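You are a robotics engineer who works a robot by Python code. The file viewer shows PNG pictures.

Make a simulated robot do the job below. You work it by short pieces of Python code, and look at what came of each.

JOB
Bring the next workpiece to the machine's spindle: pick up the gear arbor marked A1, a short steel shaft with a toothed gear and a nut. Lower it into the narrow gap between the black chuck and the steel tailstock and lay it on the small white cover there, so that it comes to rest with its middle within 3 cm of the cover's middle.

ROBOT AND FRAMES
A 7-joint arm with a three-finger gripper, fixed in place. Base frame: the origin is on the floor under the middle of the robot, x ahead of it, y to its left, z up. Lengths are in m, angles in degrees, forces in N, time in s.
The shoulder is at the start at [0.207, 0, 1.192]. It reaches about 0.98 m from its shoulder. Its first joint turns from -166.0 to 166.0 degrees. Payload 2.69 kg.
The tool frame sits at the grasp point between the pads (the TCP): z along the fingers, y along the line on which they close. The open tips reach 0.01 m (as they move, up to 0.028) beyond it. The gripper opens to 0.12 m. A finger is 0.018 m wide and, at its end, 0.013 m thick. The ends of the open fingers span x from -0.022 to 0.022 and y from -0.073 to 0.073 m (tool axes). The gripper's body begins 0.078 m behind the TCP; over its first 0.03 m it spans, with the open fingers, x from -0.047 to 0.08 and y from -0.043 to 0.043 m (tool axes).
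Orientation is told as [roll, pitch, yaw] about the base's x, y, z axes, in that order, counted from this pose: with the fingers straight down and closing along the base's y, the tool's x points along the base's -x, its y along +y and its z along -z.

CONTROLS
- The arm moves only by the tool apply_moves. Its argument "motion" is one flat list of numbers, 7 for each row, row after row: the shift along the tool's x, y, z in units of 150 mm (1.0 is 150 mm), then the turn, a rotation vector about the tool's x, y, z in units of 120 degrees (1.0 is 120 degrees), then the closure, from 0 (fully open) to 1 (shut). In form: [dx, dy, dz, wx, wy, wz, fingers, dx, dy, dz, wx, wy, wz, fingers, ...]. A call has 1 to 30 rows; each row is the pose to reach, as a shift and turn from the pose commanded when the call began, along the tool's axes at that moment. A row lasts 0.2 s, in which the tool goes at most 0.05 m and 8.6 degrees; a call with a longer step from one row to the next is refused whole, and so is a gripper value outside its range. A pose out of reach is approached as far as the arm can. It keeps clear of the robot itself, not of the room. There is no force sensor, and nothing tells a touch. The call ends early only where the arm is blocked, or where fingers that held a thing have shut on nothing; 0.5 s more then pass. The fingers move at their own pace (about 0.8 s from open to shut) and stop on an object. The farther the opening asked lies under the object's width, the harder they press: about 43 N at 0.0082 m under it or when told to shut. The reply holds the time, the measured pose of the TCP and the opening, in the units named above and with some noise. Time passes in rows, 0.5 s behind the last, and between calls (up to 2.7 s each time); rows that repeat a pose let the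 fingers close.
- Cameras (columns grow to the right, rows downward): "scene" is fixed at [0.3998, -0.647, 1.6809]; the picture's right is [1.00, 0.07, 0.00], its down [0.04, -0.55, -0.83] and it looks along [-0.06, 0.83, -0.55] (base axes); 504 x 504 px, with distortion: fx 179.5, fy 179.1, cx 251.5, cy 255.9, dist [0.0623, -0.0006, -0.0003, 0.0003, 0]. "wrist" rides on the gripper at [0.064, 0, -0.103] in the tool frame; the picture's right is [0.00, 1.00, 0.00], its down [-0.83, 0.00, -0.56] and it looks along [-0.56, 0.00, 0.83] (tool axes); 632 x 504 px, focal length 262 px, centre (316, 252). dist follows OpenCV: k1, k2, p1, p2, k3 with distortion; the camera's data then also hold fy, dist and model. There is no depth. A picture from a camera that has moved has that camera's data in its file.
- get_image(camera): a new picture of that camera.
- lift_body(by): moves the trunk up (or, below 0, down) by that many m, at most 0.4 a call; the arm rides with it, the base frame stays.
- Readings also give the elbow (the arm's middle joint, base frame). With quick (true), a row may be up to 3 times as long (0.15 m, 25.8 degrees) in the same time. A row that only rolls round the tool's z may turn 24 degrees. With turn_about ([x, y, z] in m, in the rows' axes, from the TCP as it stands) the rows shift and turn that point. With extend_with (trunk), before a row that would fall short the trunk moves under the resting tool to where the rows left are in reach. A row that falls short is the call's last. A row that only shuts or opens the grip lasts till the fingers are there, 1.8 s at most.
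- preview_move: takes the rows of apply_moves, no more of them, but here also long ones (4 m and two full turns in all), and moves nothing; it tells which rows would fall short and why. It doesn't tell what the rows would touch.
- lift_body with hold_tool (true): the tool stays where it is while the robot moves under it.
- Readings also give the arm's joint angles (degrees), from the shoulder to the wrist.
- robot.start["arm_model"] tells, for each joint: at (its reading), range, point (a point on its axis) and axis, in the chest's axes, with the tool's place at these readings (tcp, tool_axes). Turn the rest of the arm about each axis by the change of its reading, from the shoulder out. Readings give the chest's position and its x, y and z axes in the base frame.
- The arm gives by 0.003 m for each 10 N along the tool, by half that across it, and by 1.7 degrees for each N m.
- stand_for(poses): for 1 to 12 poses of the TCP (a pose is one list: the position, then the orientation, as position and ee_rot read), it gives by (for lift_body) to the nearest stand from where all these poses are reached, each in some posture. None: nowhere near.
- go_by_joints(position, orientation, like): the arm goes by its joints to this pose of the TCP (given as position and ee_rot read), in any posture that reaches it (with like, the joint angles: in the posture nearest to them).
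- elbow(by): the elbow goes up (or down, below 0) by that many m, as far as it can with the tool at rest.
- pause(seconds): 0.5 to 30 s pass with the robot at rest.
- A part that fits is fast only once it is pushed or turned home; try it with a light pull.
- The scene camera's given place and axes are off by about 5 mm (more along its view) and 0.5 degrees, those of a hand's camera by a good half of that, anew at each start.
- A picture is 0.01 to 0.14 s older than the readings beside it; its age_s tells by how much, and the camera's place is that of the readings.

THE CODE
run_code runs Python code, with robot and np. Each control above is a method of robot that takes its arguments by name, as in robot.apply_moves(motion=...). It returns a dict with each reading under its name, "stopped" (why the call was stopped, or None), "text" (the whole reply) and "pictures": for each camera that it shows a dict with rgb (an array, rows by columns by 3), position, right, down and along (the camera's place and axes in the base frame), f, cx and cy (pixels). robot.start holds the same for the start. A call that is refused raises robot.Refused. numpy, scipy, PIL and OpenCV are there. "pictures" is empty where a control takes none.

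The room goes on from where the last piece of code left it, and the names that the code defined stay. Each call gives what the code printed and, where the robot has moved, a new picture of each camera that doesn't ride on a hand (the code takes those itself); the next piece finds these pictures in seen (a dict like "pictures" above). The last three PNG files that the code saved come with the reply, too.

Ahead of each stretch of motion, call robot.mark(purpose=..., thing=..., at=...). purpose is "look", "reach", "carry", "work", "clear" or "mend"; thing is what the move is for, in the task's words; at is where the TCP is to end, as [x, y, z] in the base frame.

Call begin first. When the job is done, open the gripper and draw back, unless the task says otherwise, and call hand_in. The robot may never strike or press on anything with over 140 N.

Request:
begin()

```text
The code runs in /workdir/runs/start0.
clock: 0.0
position: [0.2314, 0.3631, 1.5239]
ee_rot: [0.0, 0.0, 0.1]
opening: 0.12
joint angles: [-117.6, 4.5, -35.6, 61.4, 2.9, 114.9, 83.3]
elbow: [0.1994, 0.0645, 1.5791]
trunk travel left (down, up): [-0.488, 0.098]
chest position: [0.207, 0.0005, 1.191]
chest axes: [[1.0, 0.0, -0.0002], [0.0, 1.0, -0.0008], [0.0002, 0.0008, 1.0]]
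at 0 s; pictures: scene
```

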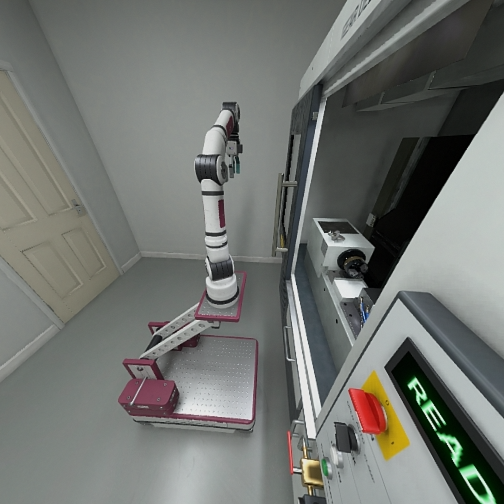

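```python
import numpy as np, cv2
from PIL import Image
print(robot.start.keys())
print(robot.start['text'])
print(robot.start['arm_model'])
s = robot.get_image(camera='scene')
w = robot.get_image(camera='wrist')
S = s['pictures']['scene']; W = w['pictures']['wrist']
print({k:v for k,v in S.items() if k!='rgb'})
print({k:v for k,v in W.items() if k!='rgb'})
Image.fromarray(S['rgb']).resize((1260,1260),Image.LANCZOS).save('s0.png')
Image.fromarray(S['rgb']).crop((280,190,420,360)).resize((1120,1360),Image.BICUBIC).save('s0c.png')
Image.fromarray(W['rgb']).resize((1264,1008),Image.LANCZOS).save('w0.png')
```

```text
dict_keys(['stopped', 'text', 'clock', 'position', 'ee_rot', 'opening', 'joint angles', 'elbow', 'trunk travel left (down, up)', 'chest position', 'chest axes', 'pictures', 'arm_model'])
clock: 0.0
position: [0.2314, 0.3631, 1.5239]
ee_rot: [0.0, 0.0, 0.1]
opening: 0.12
joint angles: [-117.6, 4.5, -35.6, 61.4, 2.9, 114.9, 83.3]
elbow: [0.1994, 0.0645, 1.5791]
trunk travel left (down, up): [-0.488, 0.098]
chest position: [0.207, 0.0005, 1.191]
chest axes: [[1.0, 0.0, -0.0002], [0.0, 1.0, -0.0008], [0.0002, 0.0008, 1.0]]
{'at': [-117.61, 4.45, -35.57, 61.44, 2.89, 114.91, 83.34], 'range': [[-164.0, 164.0], [-84.0, 118.0], [-147.0, 147.0], [2.0, 147.0], [-164.0, 164.0], [-115.0, 115.0], [-172.0, 172.0]], 'point': [[-0.0002, -0.0008, -0.1565], [-0.0003, -0.0009, 0.0013], [-0.0045, 0.0071, 0.1186], [-0.0091, 0.0639, 0.3899], [-0.0012, 0.1482, 0.4717], [0.0237, 0.3612, 0.5715], [0.0237, 0.3612, 0.5015]], 'axis': [[0.0002, 0.0008, -1.0], [-0.8862, -0.4634, -0.0006], [-0.0362, 0.0681, 0.997], [-0.9895, 0.137, -0.0453], [0.1053, 0.9005, 0.4218], [-0.9932, 0.116, 0.0004], [-0.0003, 0.0007, -1.0]], 'slides': [False, False, False, False, False, False, False], 'tcp': [0.0236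, 0.3614, 0.3361], 'tool_axes': [[-1.0, 0.0001, 0.0003], [0.0001, 1.0, 0.0007], [-0.0003, 0.0007, -1.0]]}
{'position': array([ 0.3998, -0.647 ,  1.6809]), 'right': array([0.9976, 0.0699, 0.    ]), 'down': array([ 0.0386, -0.5507, -0.8338]), 'along': array([-0.0583,  0.8318, -0.552 ]), 'f': 179.5, 'cx': 251.5, 'cy': 255.9, 'fy': 179.1, 'dist': array([ 0.0623, -0.0006, -0.0003,  0.0003,  0.    ]), 'model': 'radial', 'age_s': 0.103}
{'position': array([0.1668, 0.3629, 1.6279]), 'right': array([-0.004,  1.   , -0.001]), 'down': array([0.831 , 0.0039, 0.5562]), 'along': array([ 0.5562,  0.0014, -0.831 ]), 'f': 261.9, 'cx': 316.0, 'cy': 252.0, 'age_s': 0.111}
at 0 s; pictures: s0.png, s0c.png, w0.png
```

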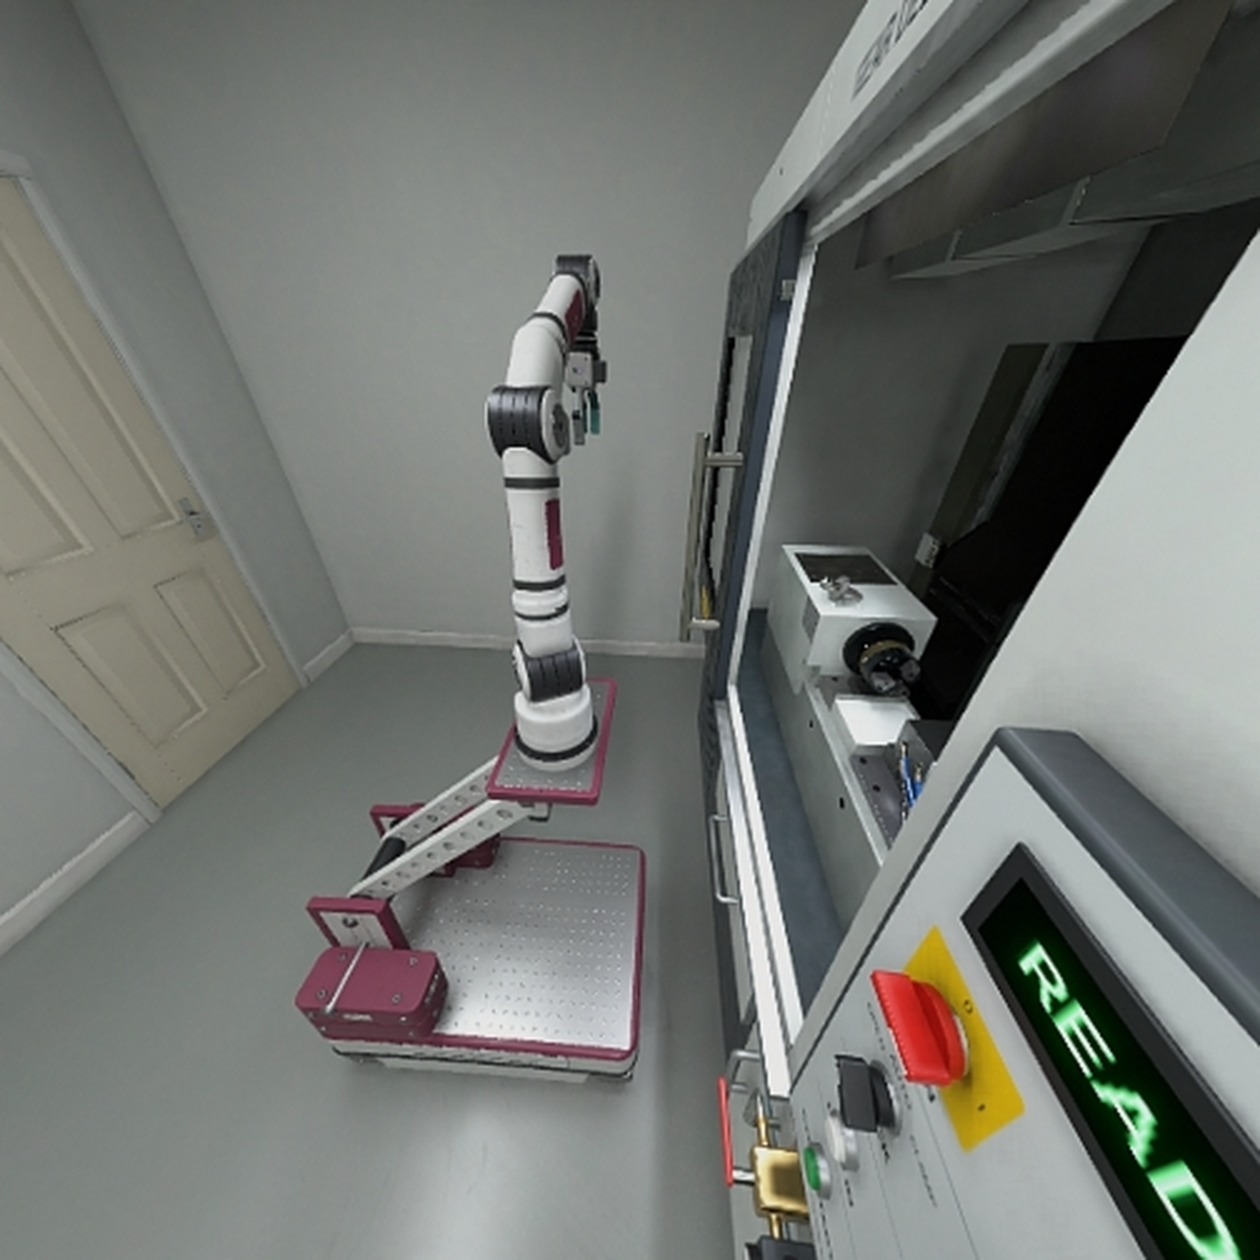

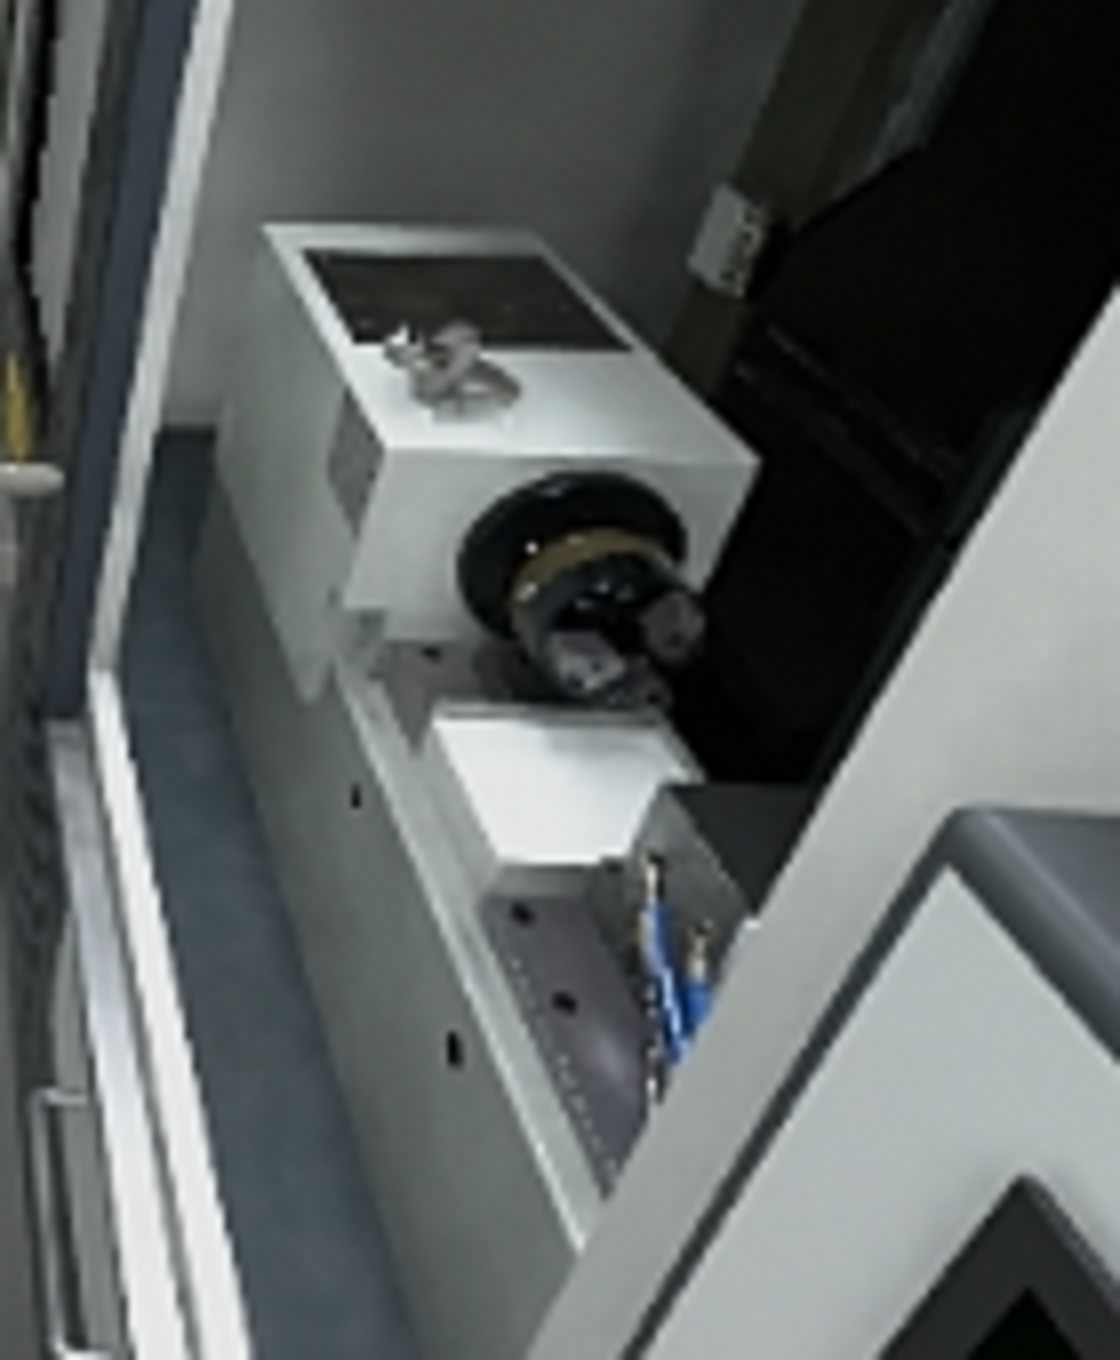

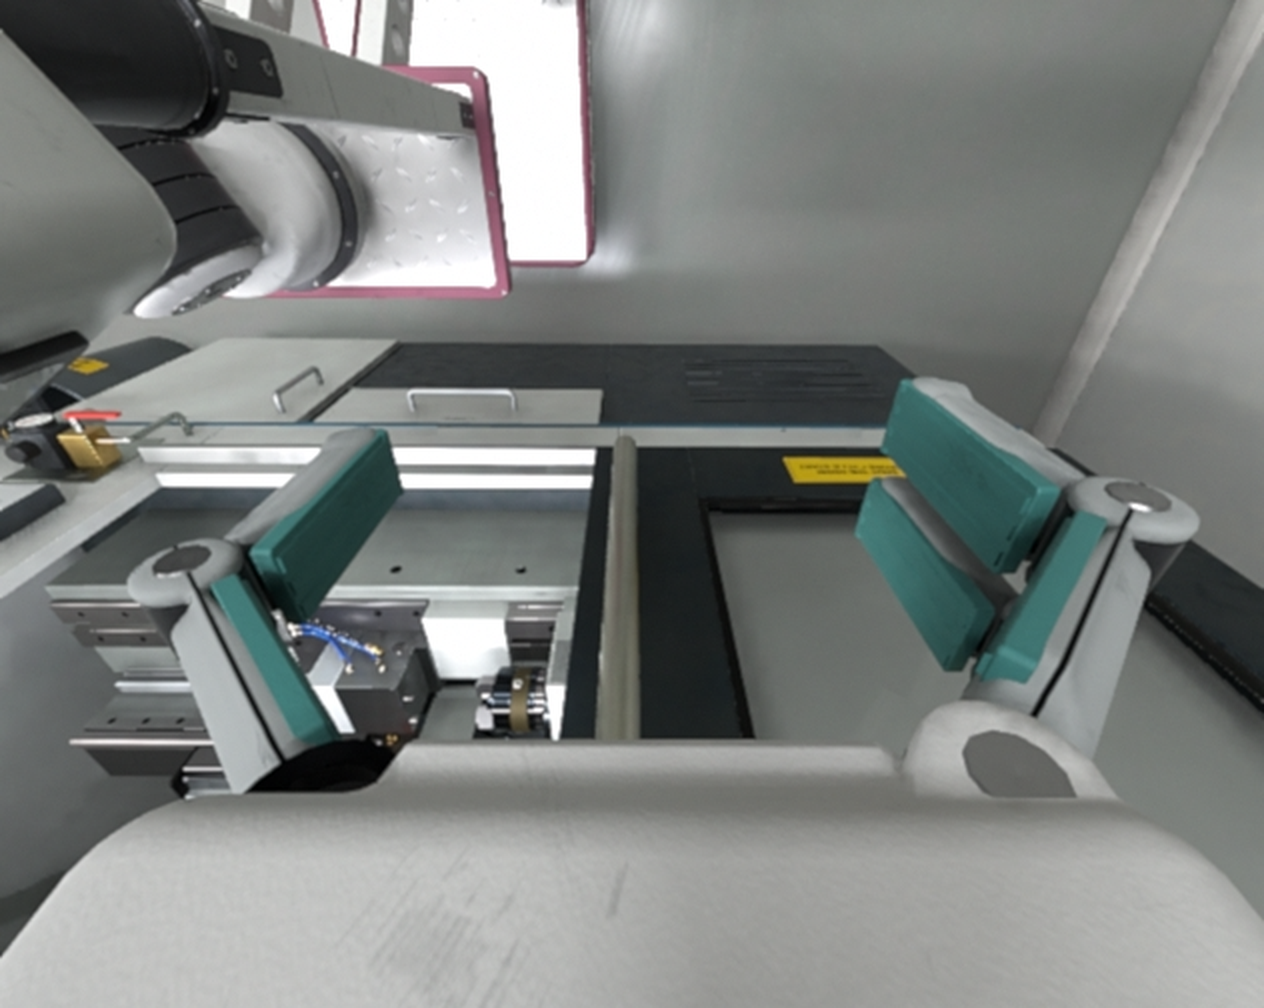

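```python
from scipy.spatial.transform import Rotation as Rot
from PIL import ImageDraw
def ray(P,u,v):
    if 'dist' in P:
        K=np.array([[P['f'],0,P['cx']],[0,P.get('fy',P['f']),P['cy']],[0,0,1]])
        p=cv2.undistortPointsIter(np.array([[[u,v]]],float),K,np.array(P['dist']),None,None,(cv2.TERM_CRITERIA_COUNT|cv2.TERM_CRITERIA_EPS,100,1e-9))[0,0]
    else:
        p=[(u-P['cx'])/P['f'],(v-P['cy'])/P['f']]
    d=p[0]*np.array(P['right'])+p[1]*np.array(P['down'])+np.array(P['along'])
    return np.array(P['position']),d/np.linalg.norm(d)
def proj(P,X):
    X=np.atleast_2d(X)-np.array(P['position'])
    c=np.stack([X@P['right'],X@P['down'],X@P['along']],1)
    K=np.array([[P['f'],0,P['cx']],[0,P.get('fy',P['f']),P['cy']],[0,0,1]])
    return cv2.projectPoints(c,np.zeros(3),np.zeros(3),K,np.array(P.get('dist',np.zeros(5))))[0][:,0]
def tri(*obs):
    A=np.zeros((3,3));b=np.zeros(3);rs=[]
    for P,u,v in obs:
        o,d=ray(P,u,v);M=np.eye(3)-np.outer(d,d);A+=M;b+=M@o;rs.append((o,M))
    X=np.linalg.solve(A,b)
    return X.round(4),[round(float(np.linalg.norm(M@(X-o))),4) for o,M in rs]
def onplane(P,u,v,ax,val):
    o,d=ray(P,u,v);t=(val-o[ax])/d[ax];return (o+t*d).round(4)
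def avg(cam,n=8):
    ps=[robot.get_image(camera=cam)['pictures'][cam] for _ in range(n)]
    P=dict(ps[0]);P['rgb']=np.mean([p['rgb'].astype(float) for p in ps],0).round().astype(np.uint8)
    for k in ['position','right','down','along']: P[k]=np.mean([p[k] for p in ps],0)
    return P
def crop(P,box,name,sc=8,gamma=1.0,step=10,pts=None):
    a=(255*(P['rgb']/255.)**gamma).astype(np.uint8)
    im=Image.fromarray(a).crop(box).resize(((box[2]-box[0])*sc,(box[3]-box[1])*sc),Image.BICUBIC)
    d=ImageDraw.Draw(im)
    for u in range((box[0]//step+1)*step,box[2],step):
        x=(u-box[0]+.5)*sc;d.line([x,0,x,8],fill='yellow');d.text((x+2,8),str(u),fill='yellow')
    for v in range((box[1]//step+1)*step,box[3],step):
        y=(v-box[1]+.5)*sc;d.line([0,y,8,y],fill='yellow');d.text((10,y-4),str(v),fill='yellow')
    if pts is not None:
        for u,v in pts:
            x=(u-box[0]+.5)*sc;y=(v-box[1]+.5)*sc;d.ellipse([x-3,y-3,x+3,y+3],outline='red')
    im.save(name)
S0=avg('scene');W0=avg('wrist')
print(robot.get_image(camera='scene')['text'])
crop(W0,(130,270,310,390),'w0c.png',7)
crop(S0,(290,200,400,350),'s0c.png',9,0.7)
crop(S0,(250,0,504,420),'s0d.png',3,0.5,20)
```

```text
taken
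at 0 s; pictures: w0c.png, s0c.png, s0d.png
```

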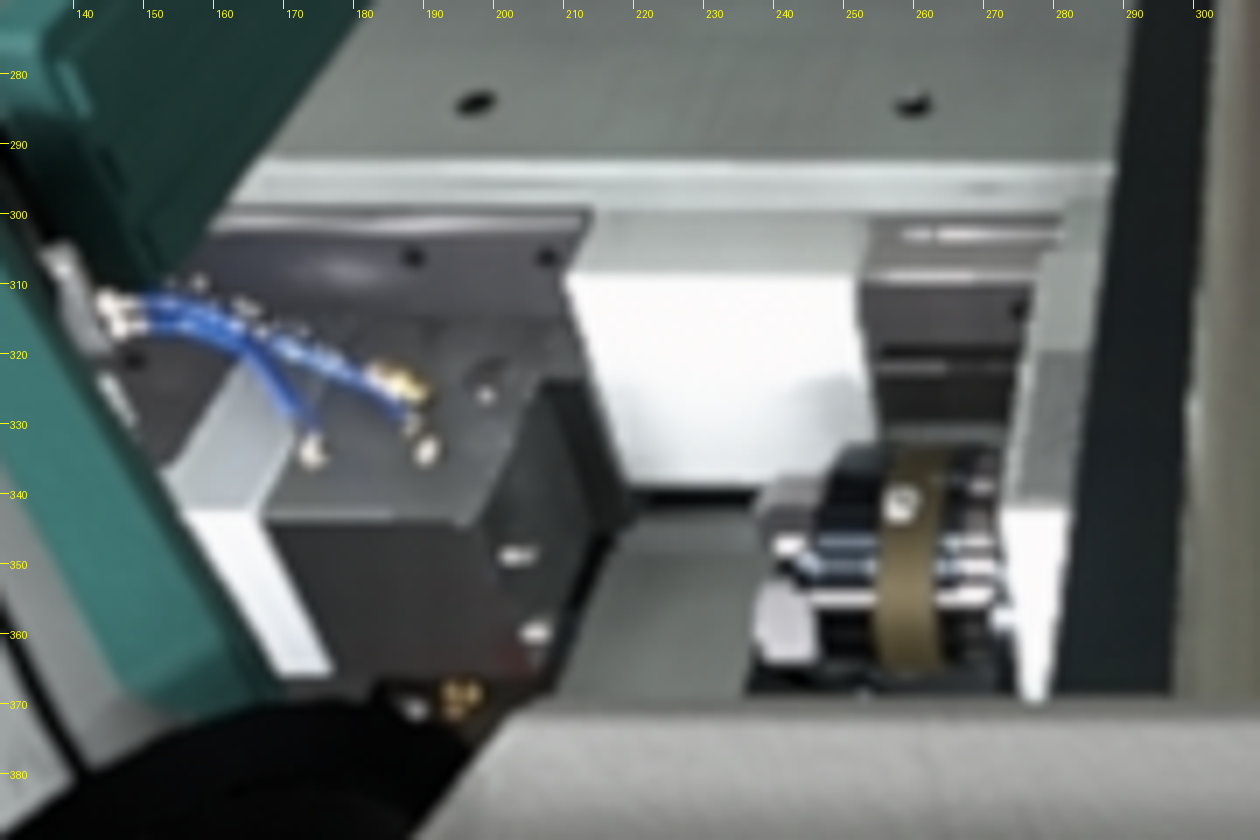

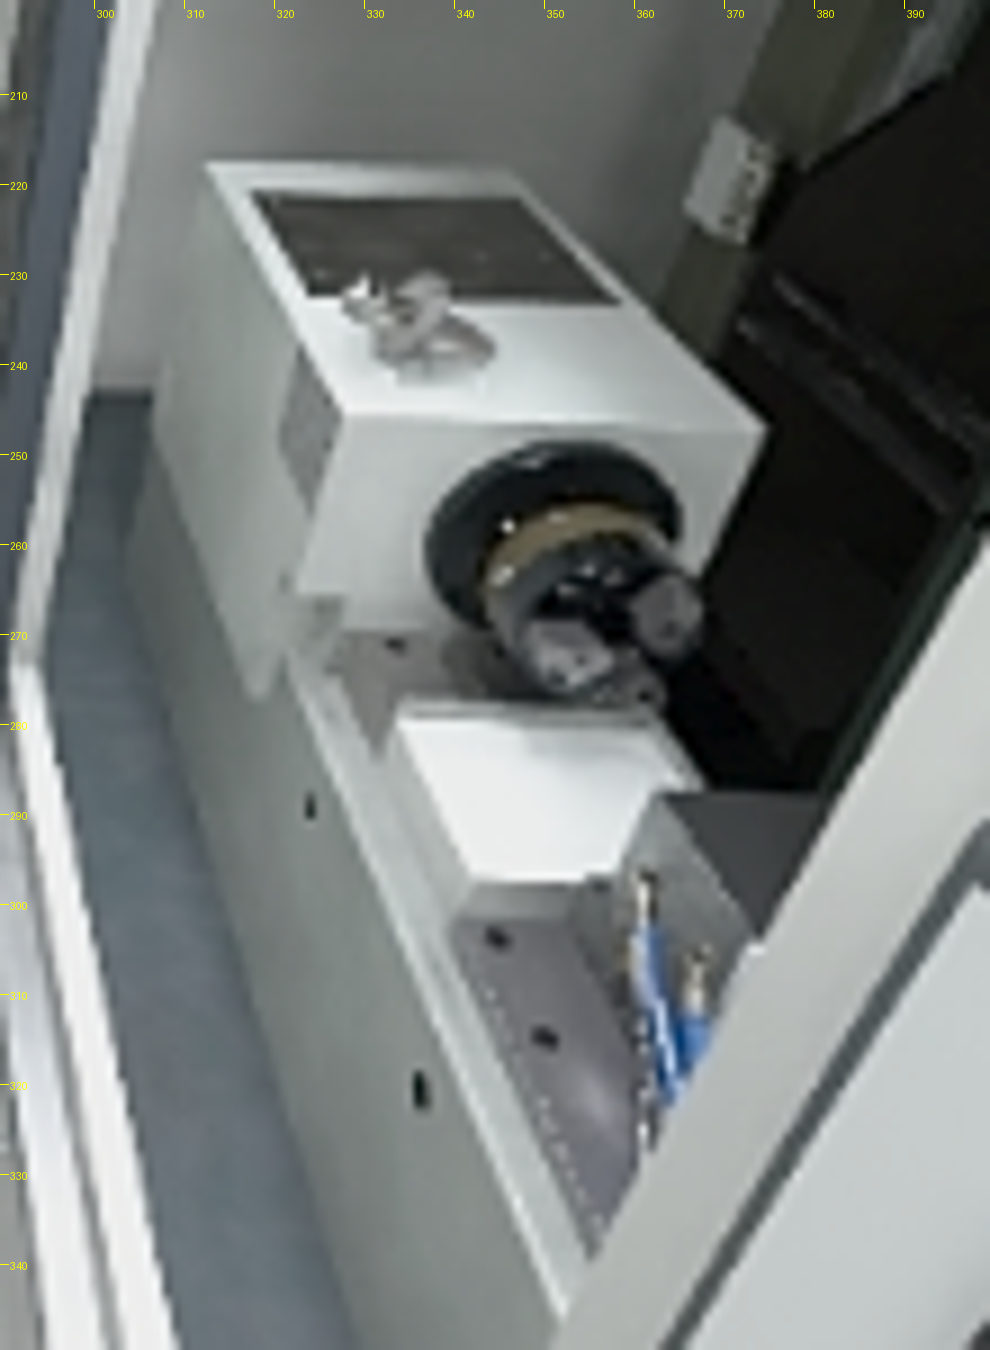

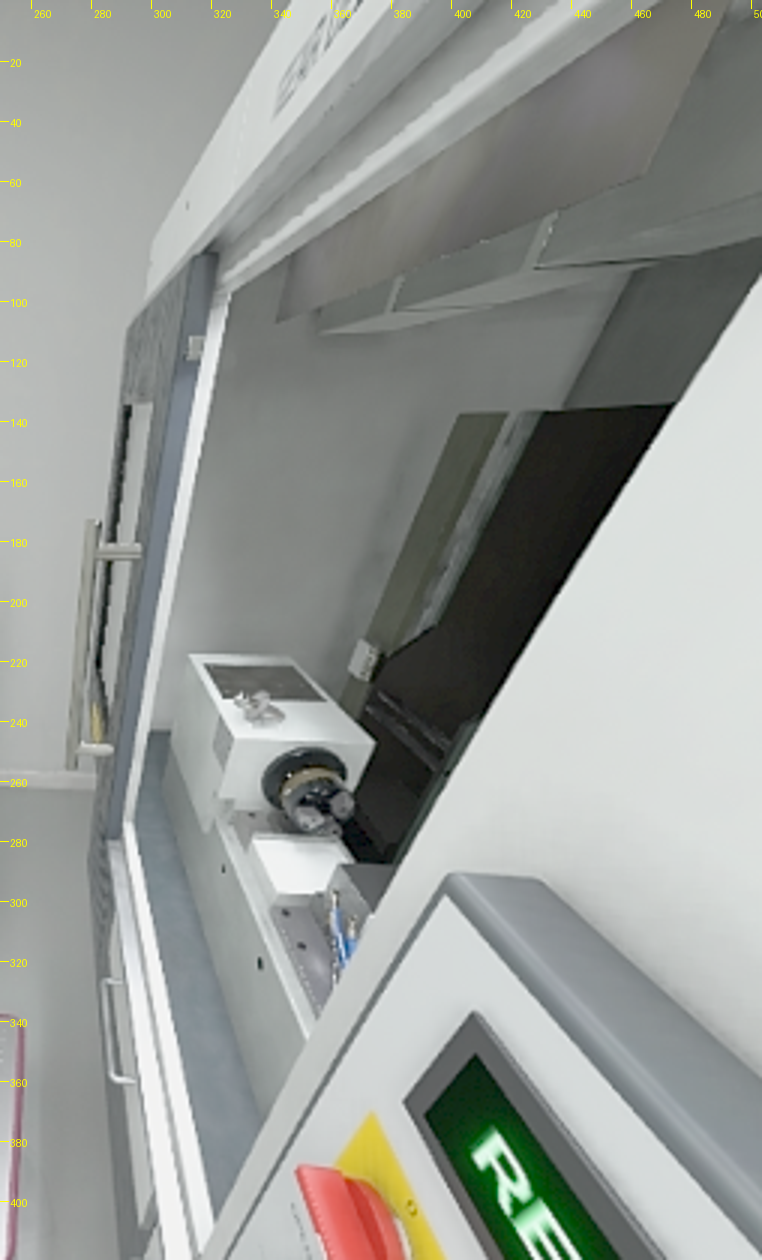

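```python
F={
'cover near -y':((342,297.3),(210.5,308.7)),
'cover near +y':((333.6,279.2),(251.6,308.7)),
'headstock top near -y':((327.7,245.5),(272.6,342)),
'tail top near +y':((362,287.7),(196.5,344)),
'hole1':((324,289),(260,284.5)),
'hole2':((336.2,320.7),(197.5,284)),
'screw1':((344.8,303.6),(207.6,306.3)),
'screw2':((350,314.8),(188.6,306.2)),
'tail top near -y':((373,305),(167,343)),
}
for k,(a,b) in F.items(): print(k,tri((S0,*a),(W0,*b)))
crop(W0,(200,160,400,380),'w0c.png',5)
crop(S0,(260,150,330,380),'s0c.png',6,0.7)
```

```text
cover near -y (array([0.7994, 0.0185, 1.0168]), [0.0015, 0.0015])
cover near +y (array([0.8006, 0.1531, 1.0162]), [0.0007, 0.0007])
headstock top near -y (array([0.7594, 0.2479, 1.1765]), [0.0011, 0.0011])
tail top near +y (array([ 0.8532, -0.0055,  1.1102]), [0.0039, 0.0039])
hole1 (array([0.773 , 0.1676, 0.9263]), [0.0015, 0.0015])
hole2 (array([ 0.7714, -0.0511,  0.9269]), [0.0012, 0.0012])
screw1 (array([ 0.811 , -0.0011,  0.995 ]), [0.0013, 0.0013])
screw2 (array([ 0.811 , -0.0657,  0.9942]), [0.0018, 0.0018])
tail top near -y (array([ 0.8556, -0.0998,  1.1053]), [0.0037, 0.0037])
at 0 s; pictures: w0c.png, s0c.png
```

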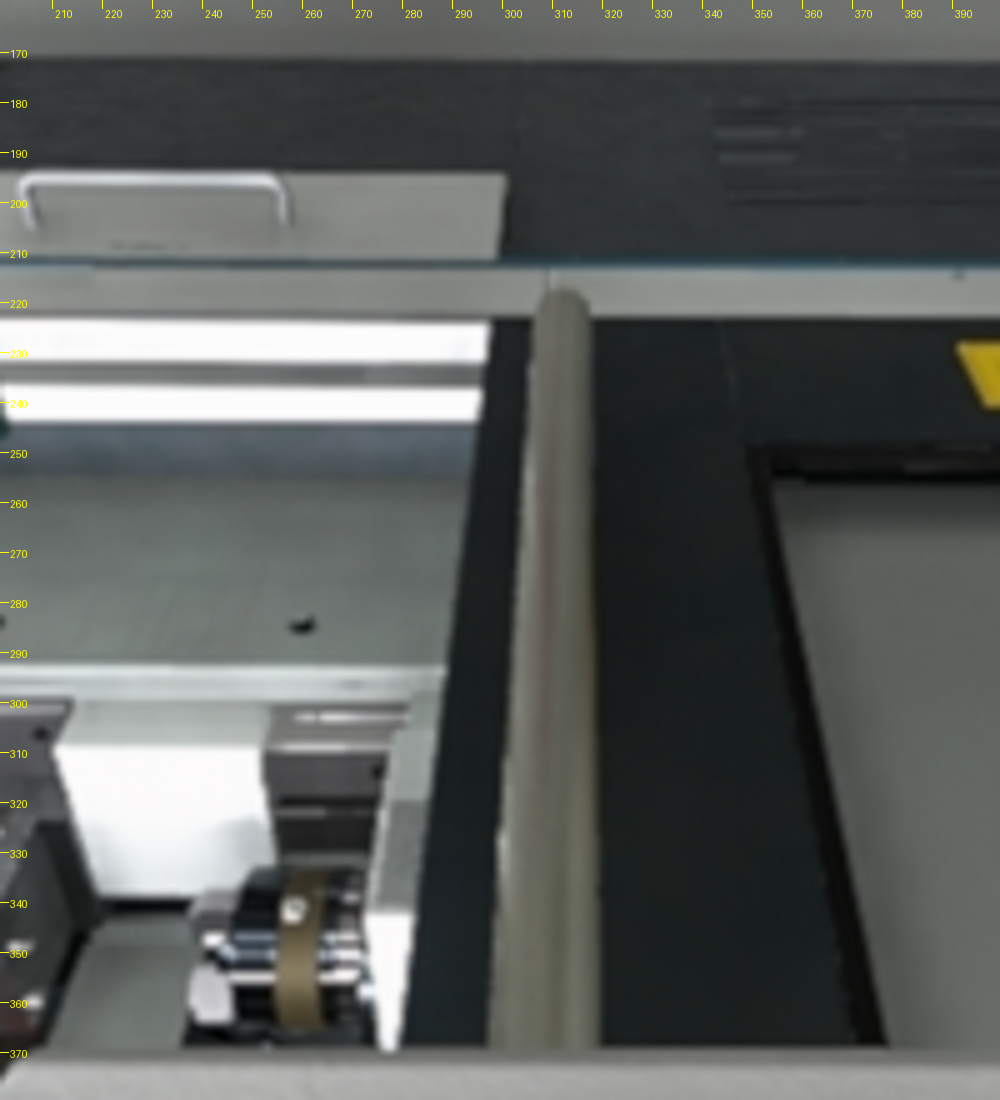

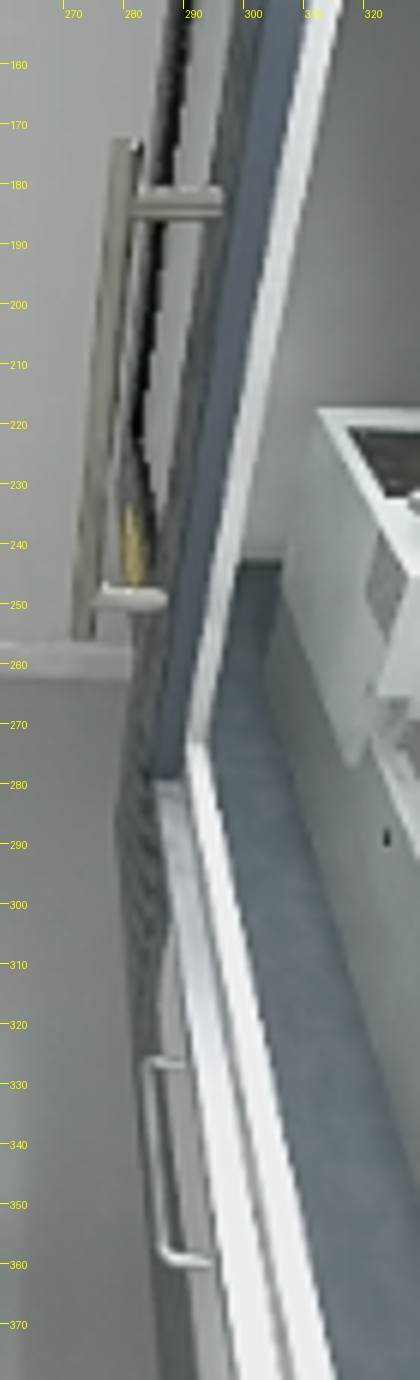

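```python
print('door bottom corner',tri((S0,285,280),(W0,297.5,223.5)))
print('handle bottom',tri((S0,273.5,256),(W0,312,220)))
print('arbor',onplane(S0,335,234,2,1.197), onplane(S0,329,232,2,1.19),onplane(S0,342,238,2,1.19))
for p in [(312.5,217.5),(346,218.5),(374.5,247.3),(327.7,245.5),(323.5,232.5),(358.5,233.3)]: print('hs',onplane(S0,*p,2,1.1765))
print('cover far',onplane(S0,361.5,279.5,2,1.0165),onplane(W0,219,338.7,2,1.0165))
print('chuck face', onplane(W0,237.5,350,0,0.88),onplane(W0,237.5,360,0,0.9),onplane(S0,358,271,1,0.12))
print('flange',onplane(S0,337,260,1,0.24),onplane(S0,365,258,1,0.24),onplane(S0,353,248.5,1,0.245))
for y in (0.30,0.33):
  print('y',y)
  for p in [(290.5,273),(294,273),(322,97),(327,97),(316,84),(322,84)]: print(p,onplane(S0,*p,1,y))
for v in (223.5,232,236.5,244): print(v,onplane(W0,250,v,2,0.87))
print('right jamb',onplane(W0,78,237,2,0.87),onplane(W0,81,243,2,0.87))
# ceiling things
for p in [(327,97),(460,0),(342,106),(465,57),(355,110),(470,88),(300,97),(400,0)]:
    o,d=ray(S0,*p);print(p,d.round(3),'slope z/x',d[2]/d[0])
```

```text
door bottom corner (array([0.5643, 0.3029, 0.864 ]), [0.0017, 0.0017])
handle bottom (array([0.4747, 0.3535, 1.0221]), [0.0013, 0.0013])
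arbor [0.8226 0.3499 1.197 ] [0.8015 0.3901 1.19  ] [0.8517 0.3144 1.19  ]
hs [0.7616 0.6604 1.1765]
hs [0.9935 0.6502 1.1765]
hs [0.9941 0.2416 1.1765]
hs [0.7581 0.2461 1.1765]
hs [0.7772 0.4095 1.1765]
hs [0.982  0.4091 1.1765]
cover far [0.9477 0.1617 1.0165] [0.9544 0.0152 1.0165]
chuck face [0.88   0.1191 1.1166] [0.9    0.1212 1.1381] [0.886 0.12  1.105]
flange [0.8277 0.24   1.0867] [0.9697 0.24   1.1074] [0.8927 0.245  1.1631]
y 0.3
(290.5, 273) [0.5921 0.3    0.9284]
(294, 273) [0.6147 0.3    0.9298]
(322, 97) [0.6011 0.3    1.7885]
(327, 97) [0.6195 0.3    1.7879]
(316, 84) [0.5711 0.3    1.8234]
(322, 84) [0.5926 0.3    1.8226]
y 0.33
(290.5, 273) [0.5982 0.33   0.9046]
(294, 273) [0.6215 0.33   0.906 ]
(322, 97) [0.6075 0.33   1.792 ]
(327, 97) [0.6265 0.33   1.7913]
(316, 84) [0.5766 0.33   1.8279]
(322, 84) [0.5988 0.33   1.827 ]
223.5 [0.5637 0.1494 0.87  ]
232 [0.5953 0.1451 0.87  ]
236.5 [0.6126 0.1428 0.87  ]
244 [0.6423 0.1387 0.87  ]
right jamb [ 0.6172 -0.4351  0.87  ] [ 0.6409 -0.4368  0.87  ]
(327, 97) [0.225 0.968 0.109] slope z/x 0.4868769743227035
(460, 0) [0.477 0.842 0.254] slope z/x 0.533900251683051
(342, 106) [0.285 0.955 0.081] slope z/x 0.28345473479929717
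(465, 57) [0.544 0.825 0.153] slope z/x 0.2810080546626257
(355, 110) [0.332 0.941 0.066] slope z/x 0.1994835761760623
(470, 88) [0.586 0.806 0.087] slope z/x 0.14805359143507632
(300, 97) [0.124 0.986 0.115] slope z/x 0.9230313139794707
(400, 0) [0.352 0.892 0.283] slope z/x 0.8050713776093096
at 0 s; pictures: none, as the robot has not moved
```

```python
AM=robot.start['arm_model']
R0=np.diag([-1.,1,-1])
def Rof(rpy): return Rot.from_euler('xyz',rpy,degrees=True).as_matrix()@R0
def rpyof(R): return Rot.from_matrix(R@R0.T).as_euler('xyz',degrees=True)
chest=np.array(robot.start['chest position'])
def fk(q,ch=None):
    ch=chest if ch is None else ch
    R=np.eye(3);t=np.zeros(3);pts=[];axs=[]
    for i in range(7):
        p=np.array(AM['point'][i]);a=np.array(AM['axis'][i]);a/=np.linalg.norm(a)
        pts.append(R@p+t+ch);axs.append(R@a)
        Ri=Rot.from_rotvec(a*np.radians(q[i]-AM['at'][i])).as_matrix()
        t=t+R@(p-Ri@p);R=R@Ri
    return R@np.array(AM['tcp'])+t+ch,R@np.array(AM['tool_axes']).T,np.array(pts),np.array(axs)
q0=np.array(robot.start['joint angles'])
print(fk(q0))
print(fk(np.zeros(7)))
def rows_from(p0,Rs0,poses):
    out=[]
    for p,R,g in poses:
        out+=list(Rs0.T@(np.array(p)-p0)/0.15)+list(Rot.from_matrix(Rs0.T@R).as_rotvec(degrees=True)/120)+[g]
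    return [float(x) for x in out]
p0=np.array(robot.start['position']);Rs0=Rof(robot.start['ee_rot'])
r=robot.preview_move(motion=rows_from(p0,Rs0,[([0.42,0.15,1.46],Rof([0,-5,0]),0),([0.66,0.15,1.38],Rof([5,-15,10]),0),([0.77,0.3,1.30],Rof([10,-20,30]),0)]))
print(r)
print(robot.stand_for(poses=[[0.82,0.35,1.2,0,0,30],[0.876,0.075,1.04,0,0,0]]))
crop(S0,(320,222,352,248),'s0c.png',32,1.0,2)
```

```text
(array([0.23066877, 0.36221917, 1.52704585]), array([[-1.00000005e+00, -6.75842900e-06,  9.94844220e-05],
       [-6.46595757e-06,  9.99999907e-01,  8.28340592e-04],
       [-9.95597883e-05,  8.28369891e-04, -9.99999942e-01]]), array([[ 2.06800000e-01, -3.00000000e-04,  1.03450000e+00],
       [ 2.06700005e-01, -3.99988055e-04,  1.19230000e+00],
       [ 2.02454006e-01,  7.69145868e-03,  1.30959207e+00],
       [ 1.97774302e-01,  6.46993078e-02,  1.58084711e+00],
       [ 2.05686547e-01,  1.48999241e-01,  1.66264599e+00],
       [ 2.30674766e-01,  3.61988980e-01,  1.76244584e+00],
       [ 2.30702701e-01,  3.61997952e-01,  1.69244585e+00]]), array([[ 1.99999932e-04,  7.99999728e-04, -9.99999660e-01],
       [-8.86240826e-01, -4.63224394e-01, -5.99865329e-04],
       [-3.65917377e-02,  6.88788252e-02,  9.96953736e-01],
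       [-9.89418187e-01,  1.37660073e-01, -4.58405381e-02],
       [ 1.05678106e-01,  9.00500013e-01,  4.21819706e-01],
       [-9.93179743e-01,  1.16593298e-01,  1.86140667e-05],
       [ 9.94843932e-05,  8.28340352e-04, -9.99999652e-01]]))
(array([ 2.06853769e-01, -1.06379736e-03,  2.16766205e+00]), array([[ 1.00000005e+00, -2.59745568e-05, -2.21392395e-05],
       [ 2.61666484e-05,  9.99999925e-01, -8.05762720e-04],
       [ 2.22303255e-05,  8.05732113e-04,  9.99999965e-01]]), array([[ 2.06800000e-01, -3.00000000e-04,  1.03450000e+00],
       [ 2.06823410e-01, -3.77754720e-04,  1.19230004e+00],
       [ 2.06779413e-01, -5.21286394e-04,  1.30994743e+00],
       [ 2.45317215e-01, -7.01549376e-04,  1.58447593e+00],
       [ 2.06801750e-01, -7.63373005e-04,  1.69572652e+00],
       [ 2.06762362e-01, -9.31792427e-04,  1.93226197e+00],
       [ 2.06807044e-01, -1.01474037e-03,  2.00226191e+00]]), array([[ 1.99999932e-04,  7.99999728e-04, -9.99999660e-01],
       [ 8.04743572e-05,  9.99999717e-01,  7.47978220e-04],
       [-5.07544964e-05, -8.23272329e-04,  9.99999660e-01],
       [ 4.26331706e-05,  9.99999672e-01,  8.08773689e-04],
       [-5.22467081e-05, -7.42155982e-04,  9.99999723e-01],
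       [ 4.52637191e-05,  9.99999691e-01,  7.84922483e-04],
       [-2.21392331e-05, -8.05762486e-04,  9.99999675e-01]]))
{'stopped': None, 'text': 'every row is in reach', 'every row is in reach': '', 'pictures': {}}
{'stopped': None, 'text': 'by: None', 'by': None, 'pictures': {}}
at 0 s; pictures: scene, s0c.png
```

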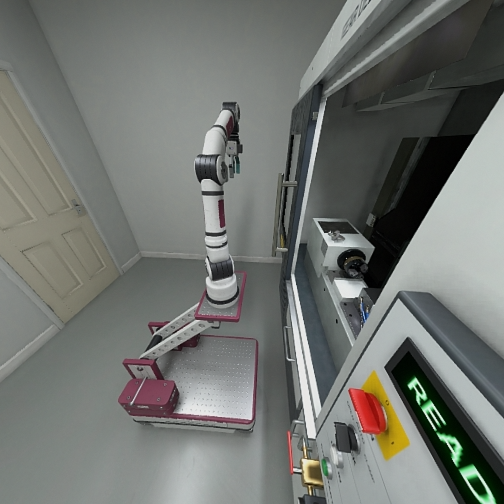

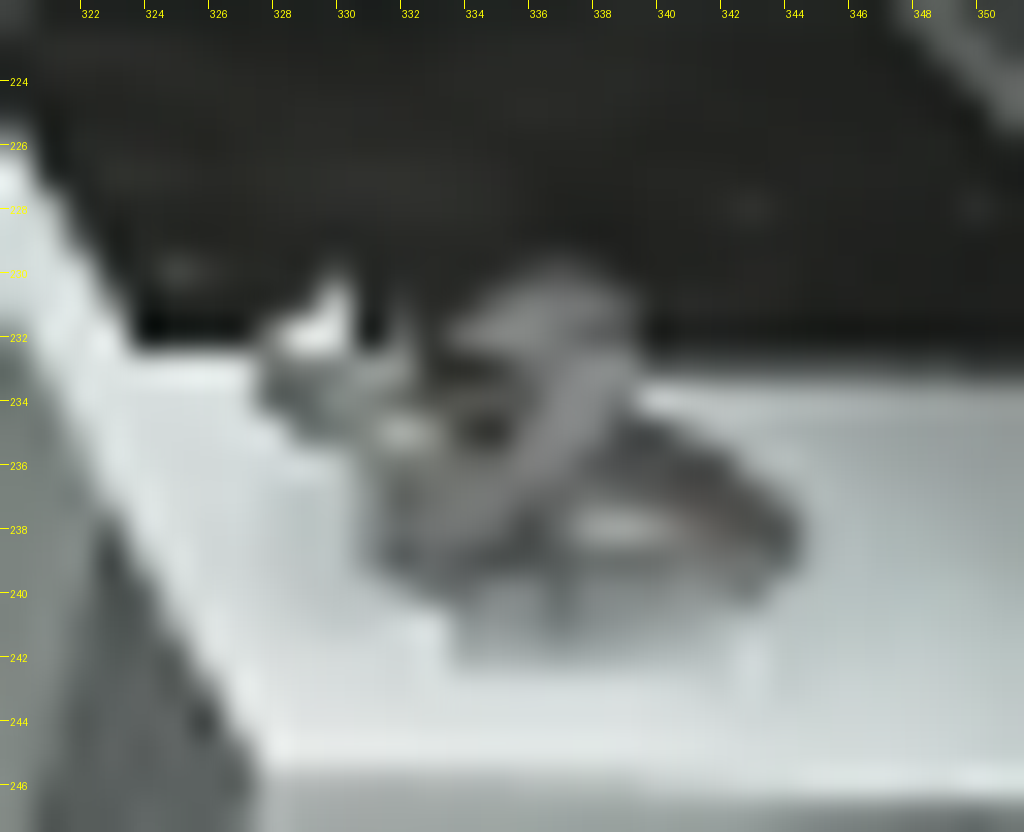

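```python
from scipy.interpolate import CubicSpline, PchipInterpolator
def path(wps,vmax=0.04,wmax=6.5,ramp=3,pchip=False):
    # wps: list of (pos,rpy,closure); smooth spline, eased speed
    P=np.array([list(w[0])+list(w[1])+[w[2]] for w in wps],float)
    d=np.maximum(np.linalg.norm(np.diff(P[:,:3],axis=0),axis=1),1e-3)
    s=np.r_[0,np.cumsum(d)]
    cs=PchipInterpolator(s,P) if pchip else CubicSpline(s,P,bc_type='natural')
    ss=np.linspace(0,s[-1],600);Q=cs(ss)
    Rs=Rot.from_euler('xyz',Q[:,3:6],degrees=True)
    vm=vmax(ss[1:]/s[-1]) if callable(vmax) else vmax
    c=np.maximum(np.linalg.norm(np.diff(Q[:,:3],axis=0),axis=1)/vm,np.degrees((Rs[:-1].inv()*Rs[1:]).magnitude())/wmax)
    C=np.r_[0,np.cumsum(c)]
    n=1
    while True:
        v=np.array([min(1,(i+1)/(ramp+.5),(n-i)/(ramp+.5)) for i in range(n)])
        if v.sum()>=C[-1]:break
        n+=1
    tt=np.interp(np.cumsum(v)/v.sum()*C[-1],C,ss)
    return [(q[:3],Rof(q[3:6]),float(np.clip(q[6],0,1))) for q in cs(tt)]
lo,hi=np.array(AM['range']).T
def ik(q,p,R,pull=0):
    q=q.copy()
    for it in range(60):
        t,Rc,pts,axs=fk(q)
        e=np.r_[p-t,0.3*Rot.from_matrix(R@Rc.T).as_rotvec()]
        J=np.vstack([np.cross(axs,t-pts).T,0.3*axs.T])
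        Jp=J.T@np.linalg.inv(J@J.T+1e-5*np.eye(6))
        dq=Jp@e
        q=np.clip(q+np.degrees(dq),lo,hi)
        if np.linalg.norm(e)<1e-5:break
    return q
OB={'handle':(0.475,0.341),'door_o':(0.564,0.30),'door_i':(0.635,0.30)}
def segd(a,b,o):
    a=a[:2];b=b[:2];o=np.array(o);t=np.clip((o-a)@(b-a)/max((b-a)@(b-a),1e-9),0,1);return np.linalg.norm(a+t*(b-a)-o)
def sim(q,poses):
    for p,R,g in poses:
        q=ik(q,p,R);t,Rc,pts,axs=fk(q)
        arm=min(segd(a,b,o) for o in OB.values() for a,b in [(pts[1],pts[3]),(pts[3],pts[5]),(pts[5],t)])
        box=np.array([[x,y,z] for x,y,z in [(0.1,.045,-.1),(0.1,-.045,-.1),(-.05,.045,-.1),(-.05,-.045,-.1),(.025,.09,-.03),(-.025,.09,-.03),(0,-.09,-.03),(0.1,.045,-.15)]])@R.T+p
        hand=min(np.linalg.norm(box[:,:2]-o,axis=1).min() for o in OB.values())
        print(p.round(3),rpyof(R).round(0),q.round(0),'el',pts[3].round(2),'arm %.3f hand %.3f err %.4f'%(arm,hand,np.linalg.norm(t-p)))
    return q
def camat(p,R):
    return dict(position=p+R@np.array([0.064,0,-0.103]),right=R@np.array([0,1.,0]),down=R@np.array([-0.831,0,-0.556]),along=R@np.array([-0.556,0,0.831]),f=261.9,cx=316,cy=252)
leg1=path([(p0,[0,0,0.1],0),([0.38,0.19,1.48],[2,-5,-3],0),([0.57,0.13,1.42],[5,-8,-8],0),([0.73,0.20,1.36],[10,-4,-18],0)],vmax=0.045)
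q1=sim(q0,leg1)
C=camat(*leg1[-1][:2])
print(proj(C,np.array([[0.822,0.35,1.2],[0.876,0.086,1.016],[0.8,0.018,1.016],[0.953,0.018,1.016],[0.89,0.12,1.1],[0.853,-0.005,1.11]])))
print(robot.preview_move(motion=rows_from(p0,Rs0,leg1))['text'])
```

```text
[0.238 0.353 1.522] [ 0. -0. -0.] [-118.    2.  -35.   65.    1.  113.   83.] el [0.2  0.05 1.58] arm 0.237 hand 0.190 err 0.0000
[0.252 0.333 1.518] [ 0. -1. -0.] [-119.   -2.  -35.   69.   -2.  112.   84.] el [0.22 0.03 1.59] arm 0.223 hand 0.177 err 0.0000
[0.274 0.302 1.512] [ 1. -2. -1.] [-120.   -8.  -34.   75.   -6.  110.   85.] el [ 0.24 -0.01  1.59] arm 0.205 hand 0.153 err 0.0000
[0.3   0.268 1.504] [ 1. -2. -1.] [-120.  -14.  -33.   81.  -11.  110.   85.] el [ 0.26 -0.05  1.58] arm 0.190 hand 0.132 err 0.0000
[0.328 0.236 1.495] [ 1. -3. -2.] [-118.  -19.  -32.   86.  -14.  109.   84.] el [ 0.27 -0.08  1.57] arm 0.180 hand 0.120 err 0.0000
[0.359 0.206 1.486] [ 2. -4. -3.] [-117.  -24.  -33.   89.  -18.  108.   82.] el [ 0.28 -0.11  1.56] arm 0.177 hand 0.101 err 0.0000
[0.393 0.181 1.476] [ 2. -5. -3.] [-116.  -28.  -35.   92.  -22.  107.   79.] el [ 0.29 -0.13  1.55] arm 0.180 hand 0.091 err 0.0000
[0.43  0.159 1.465] [ 3. -6. -4.] [-115.  -31.  -39.   94.  -26.  106.   76.] el [ 0.3  -0.15  1.55] arm 0.187 hand 0.096 err 0.0000
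[0.469 0.143 1.453] [ 3. -7. -5.] [-116.  -32.  -43.   94.  -29.  104.   72.] el [ 0.31 -0.16  1.54] arm 0.183 hand 0.098 err 0.0000
[0.509 0.133 1.44 ] [ 4. -8. -6.] [-117.  -33.  -50.   94.  -32.  102.   68.] el [ 0.32 -0.16  1.53] arm 0.176 hand 0.086 err 0.0000
[0.551 0.129 1.427] [ 5. -8. -7.] [-120.  -33.  -57.   92.  -34.   98.   65.] el [ 0.33 -0.16  1.53] arm 0.172 hand 0.087 err 0.0000
[0.592 0.134 1.412] [ 6. -8. -9.] [-126.  -33.  -66.   89.  -36.   95.   63.] el [ 0.35 -0.14  1.53] arm 0.169 hand 0.077 err 0.0000
[0.631 0.146 1.398] [  7.  -7. -11.] [-134.  -34.  -76.   85.  -37.   93.   63.] el [ 0.38 -0.13  1.52] arm 0.154 hand 0.066 err 0.0000
[0.669 0.164 1.384] [  8.  -6. -14.] [-143.  -35.  -85.   79.  -38.   92.   64.] el [ 0.41 -0.11  1.51] arm 0.140 hand 0.053 err 0.0000
[0.7   0.181 1.372] [  9.  -5. -16.] [-150.  -38.  -91.   74.  -40.   92.   65.] el [ 0.44 -0.09  1.5 ] arm 0.135 hand 0.067 err 0.0000
[0.72  0.194 1.364] [ 10.  -4. -17.] [-155.  -40.  -94.   70.  -41.   92.   66.] el [ 0.45 -0.07  1.49] arm 0.136 hand 0.049 err 0.0000
[0.73 0.2  1.36] [ 10.  -4. -18.] [-157.  -41.  -95.   68.  -42.   92.   66.] el [ 0.46 -0.07  1.48] arm 0.138 hand 0.041 err 0.0000
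[[440.34532175 176.8865106 ]
 [249.15977834 215.27590417]
 [191.41162628 192.6317265 ]
 [235.4312687  257.02669526]
 [271.0445016  240.5380254 ]
 [186.0608208  253.70389931]]
every row is in reach
at 0 s; pictures: scene
```

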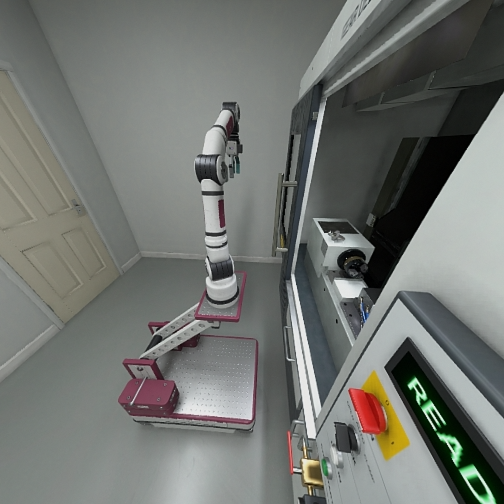

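```python
leg1=path([(p0,[0,0,0.1],0),([0.39,0.19,1.475],[2,-3,-2],0),([0.58,0.135,1.41],[6,-5,-5],0),([0.73,0.19,1.35],[11,-4,-9],0)],vmax=0.045)
q1=sim(q0,leg1)
C=camat(*leg1[-1][:2])
print(proj(C,np.array([[0.822,0.35,1.2],[0.876,0.086,1.016],[0.8,0.018,1.016],[0.953,0.018,1.016],[0.89,0.12,1.1],[0.853,-0.005,1.11]])))
leg2=path([([0.73,0.19,1.35],[11,-4,-9],0),([0.80,0.31,1.31],[14,0,-35],0.3),([0.82,0.347,1.215],[15,0,-40],0.3)],vmax=0.045)
q2=sim(q1,leg2)
print(robot.preview_move(motion=rows_from(p0,Rs0,leg1+leg2+[([0.82,0.33,1.28],Rof([15,0,-40]),.3),([0.87,0.06,1.24],Rof([0,0,0]),.3),([0.87,0.065,1.05],Rof([0,0,0]),.3)]))['text'])
```

```text
[0.239 0.353 1.522] [ 0. -0.  0.] [-118.    2.  -35.   65.    1.  113.   83.] el [0.2  0.05 1.58] arm 0.237 hand 0.190 err 0.0000
[0.253 0.334 1.517] [ 0. -0. -0.] [-119.   -2.  -35.   69.   -1.  112.   84.] el [0.22 0.03 1.59] arm 0.222 hand 0.177 err 0.0000
[0.275 0.304 1.511] [ 0. -1. -0.] [-119.   -7.  -34.   75.   -5.  111.   84.] el [ 0.23 -0.01  1.59] arm 0.203 hand 0.151 err 0.0000
[0.302 0.271 1.503] [ 1. -1. -1.] [-119.  -13.  -34.   81.   -9.  109.   84.] el [ 0.25 -0.04  1.58] arm 0.187 hand 0.128 err 0.0000
[0.33  0.24  1.494] [ 1. -2. -1.] [-118.  -18.  -34.   85.  -13.  109.   82.] el [ 0.27 -0.07  1.57] arm 0.176 hand 0.114 err 0.0000
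[0.361 0.212 1.484] [ 2. -3. -2.] [-117.  -23.  -35.   89.  -16.  108.   80.] el [ 0.28 -0.1   1.57] arm 0.172 hand 0.097 err 0.0000
[0.395 0.187 1.473] [ 2. -3. -2.] [-116.  -26.  -38.   91.  -19.  107.   76.] el [ 0.29 -0.12  1.56] arm 0.174 hand 0.085 err 0.0000
[0.431 0.166 1.462] [ 3. -4. -3.] [-115.  -29.  -41.   93.  -23.  105.   73.] el [ 0.3  -0.14  1.55] arm 0.180 hand 0.089 err 0.0000
[0.469 0.15  1.449] [ 3. -4. -3.] [-116.  -31.  -46.   93.  -26.  103.   68.] el [ 0.31 -0.15  1.54] arm 0.177 hand 0.093 err 0.0000
[0.509 0.139 1.435] [ 4. -5. -4.] [-117.  -32.  -53.   93.  -28.  101.   64.] el [ 0.32 -0.15  1.54] arm 0.170 hand 0.080 err 0.0000
[0.55  0.134 1.421] [ 5. -5. -4.] [-121.  -32.  -60.   91.  -31.   98.   61.] el [ 0.33 -0.15  1.53] arm 0.167 hand 0.082 err 0.0000
[0.59  0.136 1.406] [ 6. -5. -5.] [-126.  -33.  -68.   88.  -32.   95.   58.] el [ 0.35 -0.14  1.53] arm 0.166 hand 0.076 err 0.0000
[0.629 0.145 1.391] [ 7. -5. -6.] [-133.  -34.  -77.   85.  -34.   93.   57.] el [ 0.38 -0.13  1.52] arm 0.155 hand 0.071 err 0.0000
[0.667 0.16  1.376] [ 9. -5. -7.] [-141.  -36.  -85.   80.  -36.   91.   57.] el [ 0.41 -0.11  1.51] arm 0.144 hand 0.055 err 0.0000
[0.699 0.174 1.363] [10. -4. -8.] [-148.  -39.  -90.   76.  -38.   91.   57.] el [ 0.44 -0.1   1.5 ] arm 0.141 hand 0.062 err 0.0000
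[0.72  0.185 1.354] [11. -4. -9.] [-152.  -41.  -93.   72.  -40.   91.   57.] el [ 0.45 -0.09  1.49] arm 0.143 hand 0.075 err 0.0000
[0.73 0.19 1.35] [11. -4. -9.] [-154.  -42.  -94.   70.  -41.   91.   57.] el [ 0.46 -0.08  1.48] arm 0.145 hand 0.069 err 0.0000
[[436.05789118 199.90889225]
 [234.91038648 212.67082714]
 [176.12642075 180.77302691]
 [213.56316365 254.31678359]
 [256.69084048 241.57980301]
 [162.86553541 244.92641874]]
[0.735 0.198 1.349] [ 11.  -4. -11.] [-156.  -43.  -95.   69.  -41.   91.   58.] el [ 0.47 -0.07  1.48] arm 0.143 hand 0.058 err 0.0000
[0.744 0.214 1.348] [ 12.  -3. -15.] [-160.  -43.  -98.   65.  -41.   91.   62.] el [ 0.48 -0.06  1.47] arm 0.139 hand 0.038 err 0.0000
[0.759 0.239 1.344] [ 12.  -2. -20.] [-164.  -47.  -96.   60.  -47.   93.   69.] el [ 0.5  -0.04  1.46] arm 0.152 hand 0.031 err 0.0182
[0.776 0.268 1.337] [ 13.  -1. -26.] [-164.  -52.  -91.   56.  -55.   96.   78.] el [ 0.52 -0.05  1.43] arm 0.194 hand 0.050 err 0.0761
[0.793 0.299 1.321] [ 14.  -0. -33.] [-164.  -55.  -90.   53.  -60.   96.   86.] el [ 0.53 -0.05  1.41] arm 0.222 hand 0.038 err 0.1263
[0.808 0.324 1.288] [ 14.   0. -37.] [-164.  -59.  -90.   55.  -64.   93.   93.] el [ 0.54 -0.06  1.4 ] arm 0.230 hand 0.061 err 0.1526
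[0.815 0.337 1.252] [ 15.   0. -39.] [-164.  -62.  -90.   58.  -67.   90.   97.] el [ 0.55 -0.06  1.38] arm 0.227 hand 0.075 err 0.1565
[0.818 0.344 1.227] [ 15.   0. -40.] [-164.  -64.  -90.   60.  -70.   88.   99.] el [ 0.56 -0.06  1.36] arm 0.225 hand 0.083 err 0.1566
[0.82  0.347 1.215] [ 15.   0. -40.] [-164.  -65.  -90.   61.  -71.   87.  100.] el [ 0.56 -0.06  1.36] arm 0.224 hand 0.086 err 0.1567
would fall short: row 20, 21, 22, 23, 24, 25, 26, 27, 28 (row 20: joint 1 at its end (1 is at the shoulder); short by 0.007 m and 1.0 degrees; another posture of the arm reaches the last pose; with extend_with the robot looks for a place from which the rows are in reach)
at 0 s; pictures: scene
```

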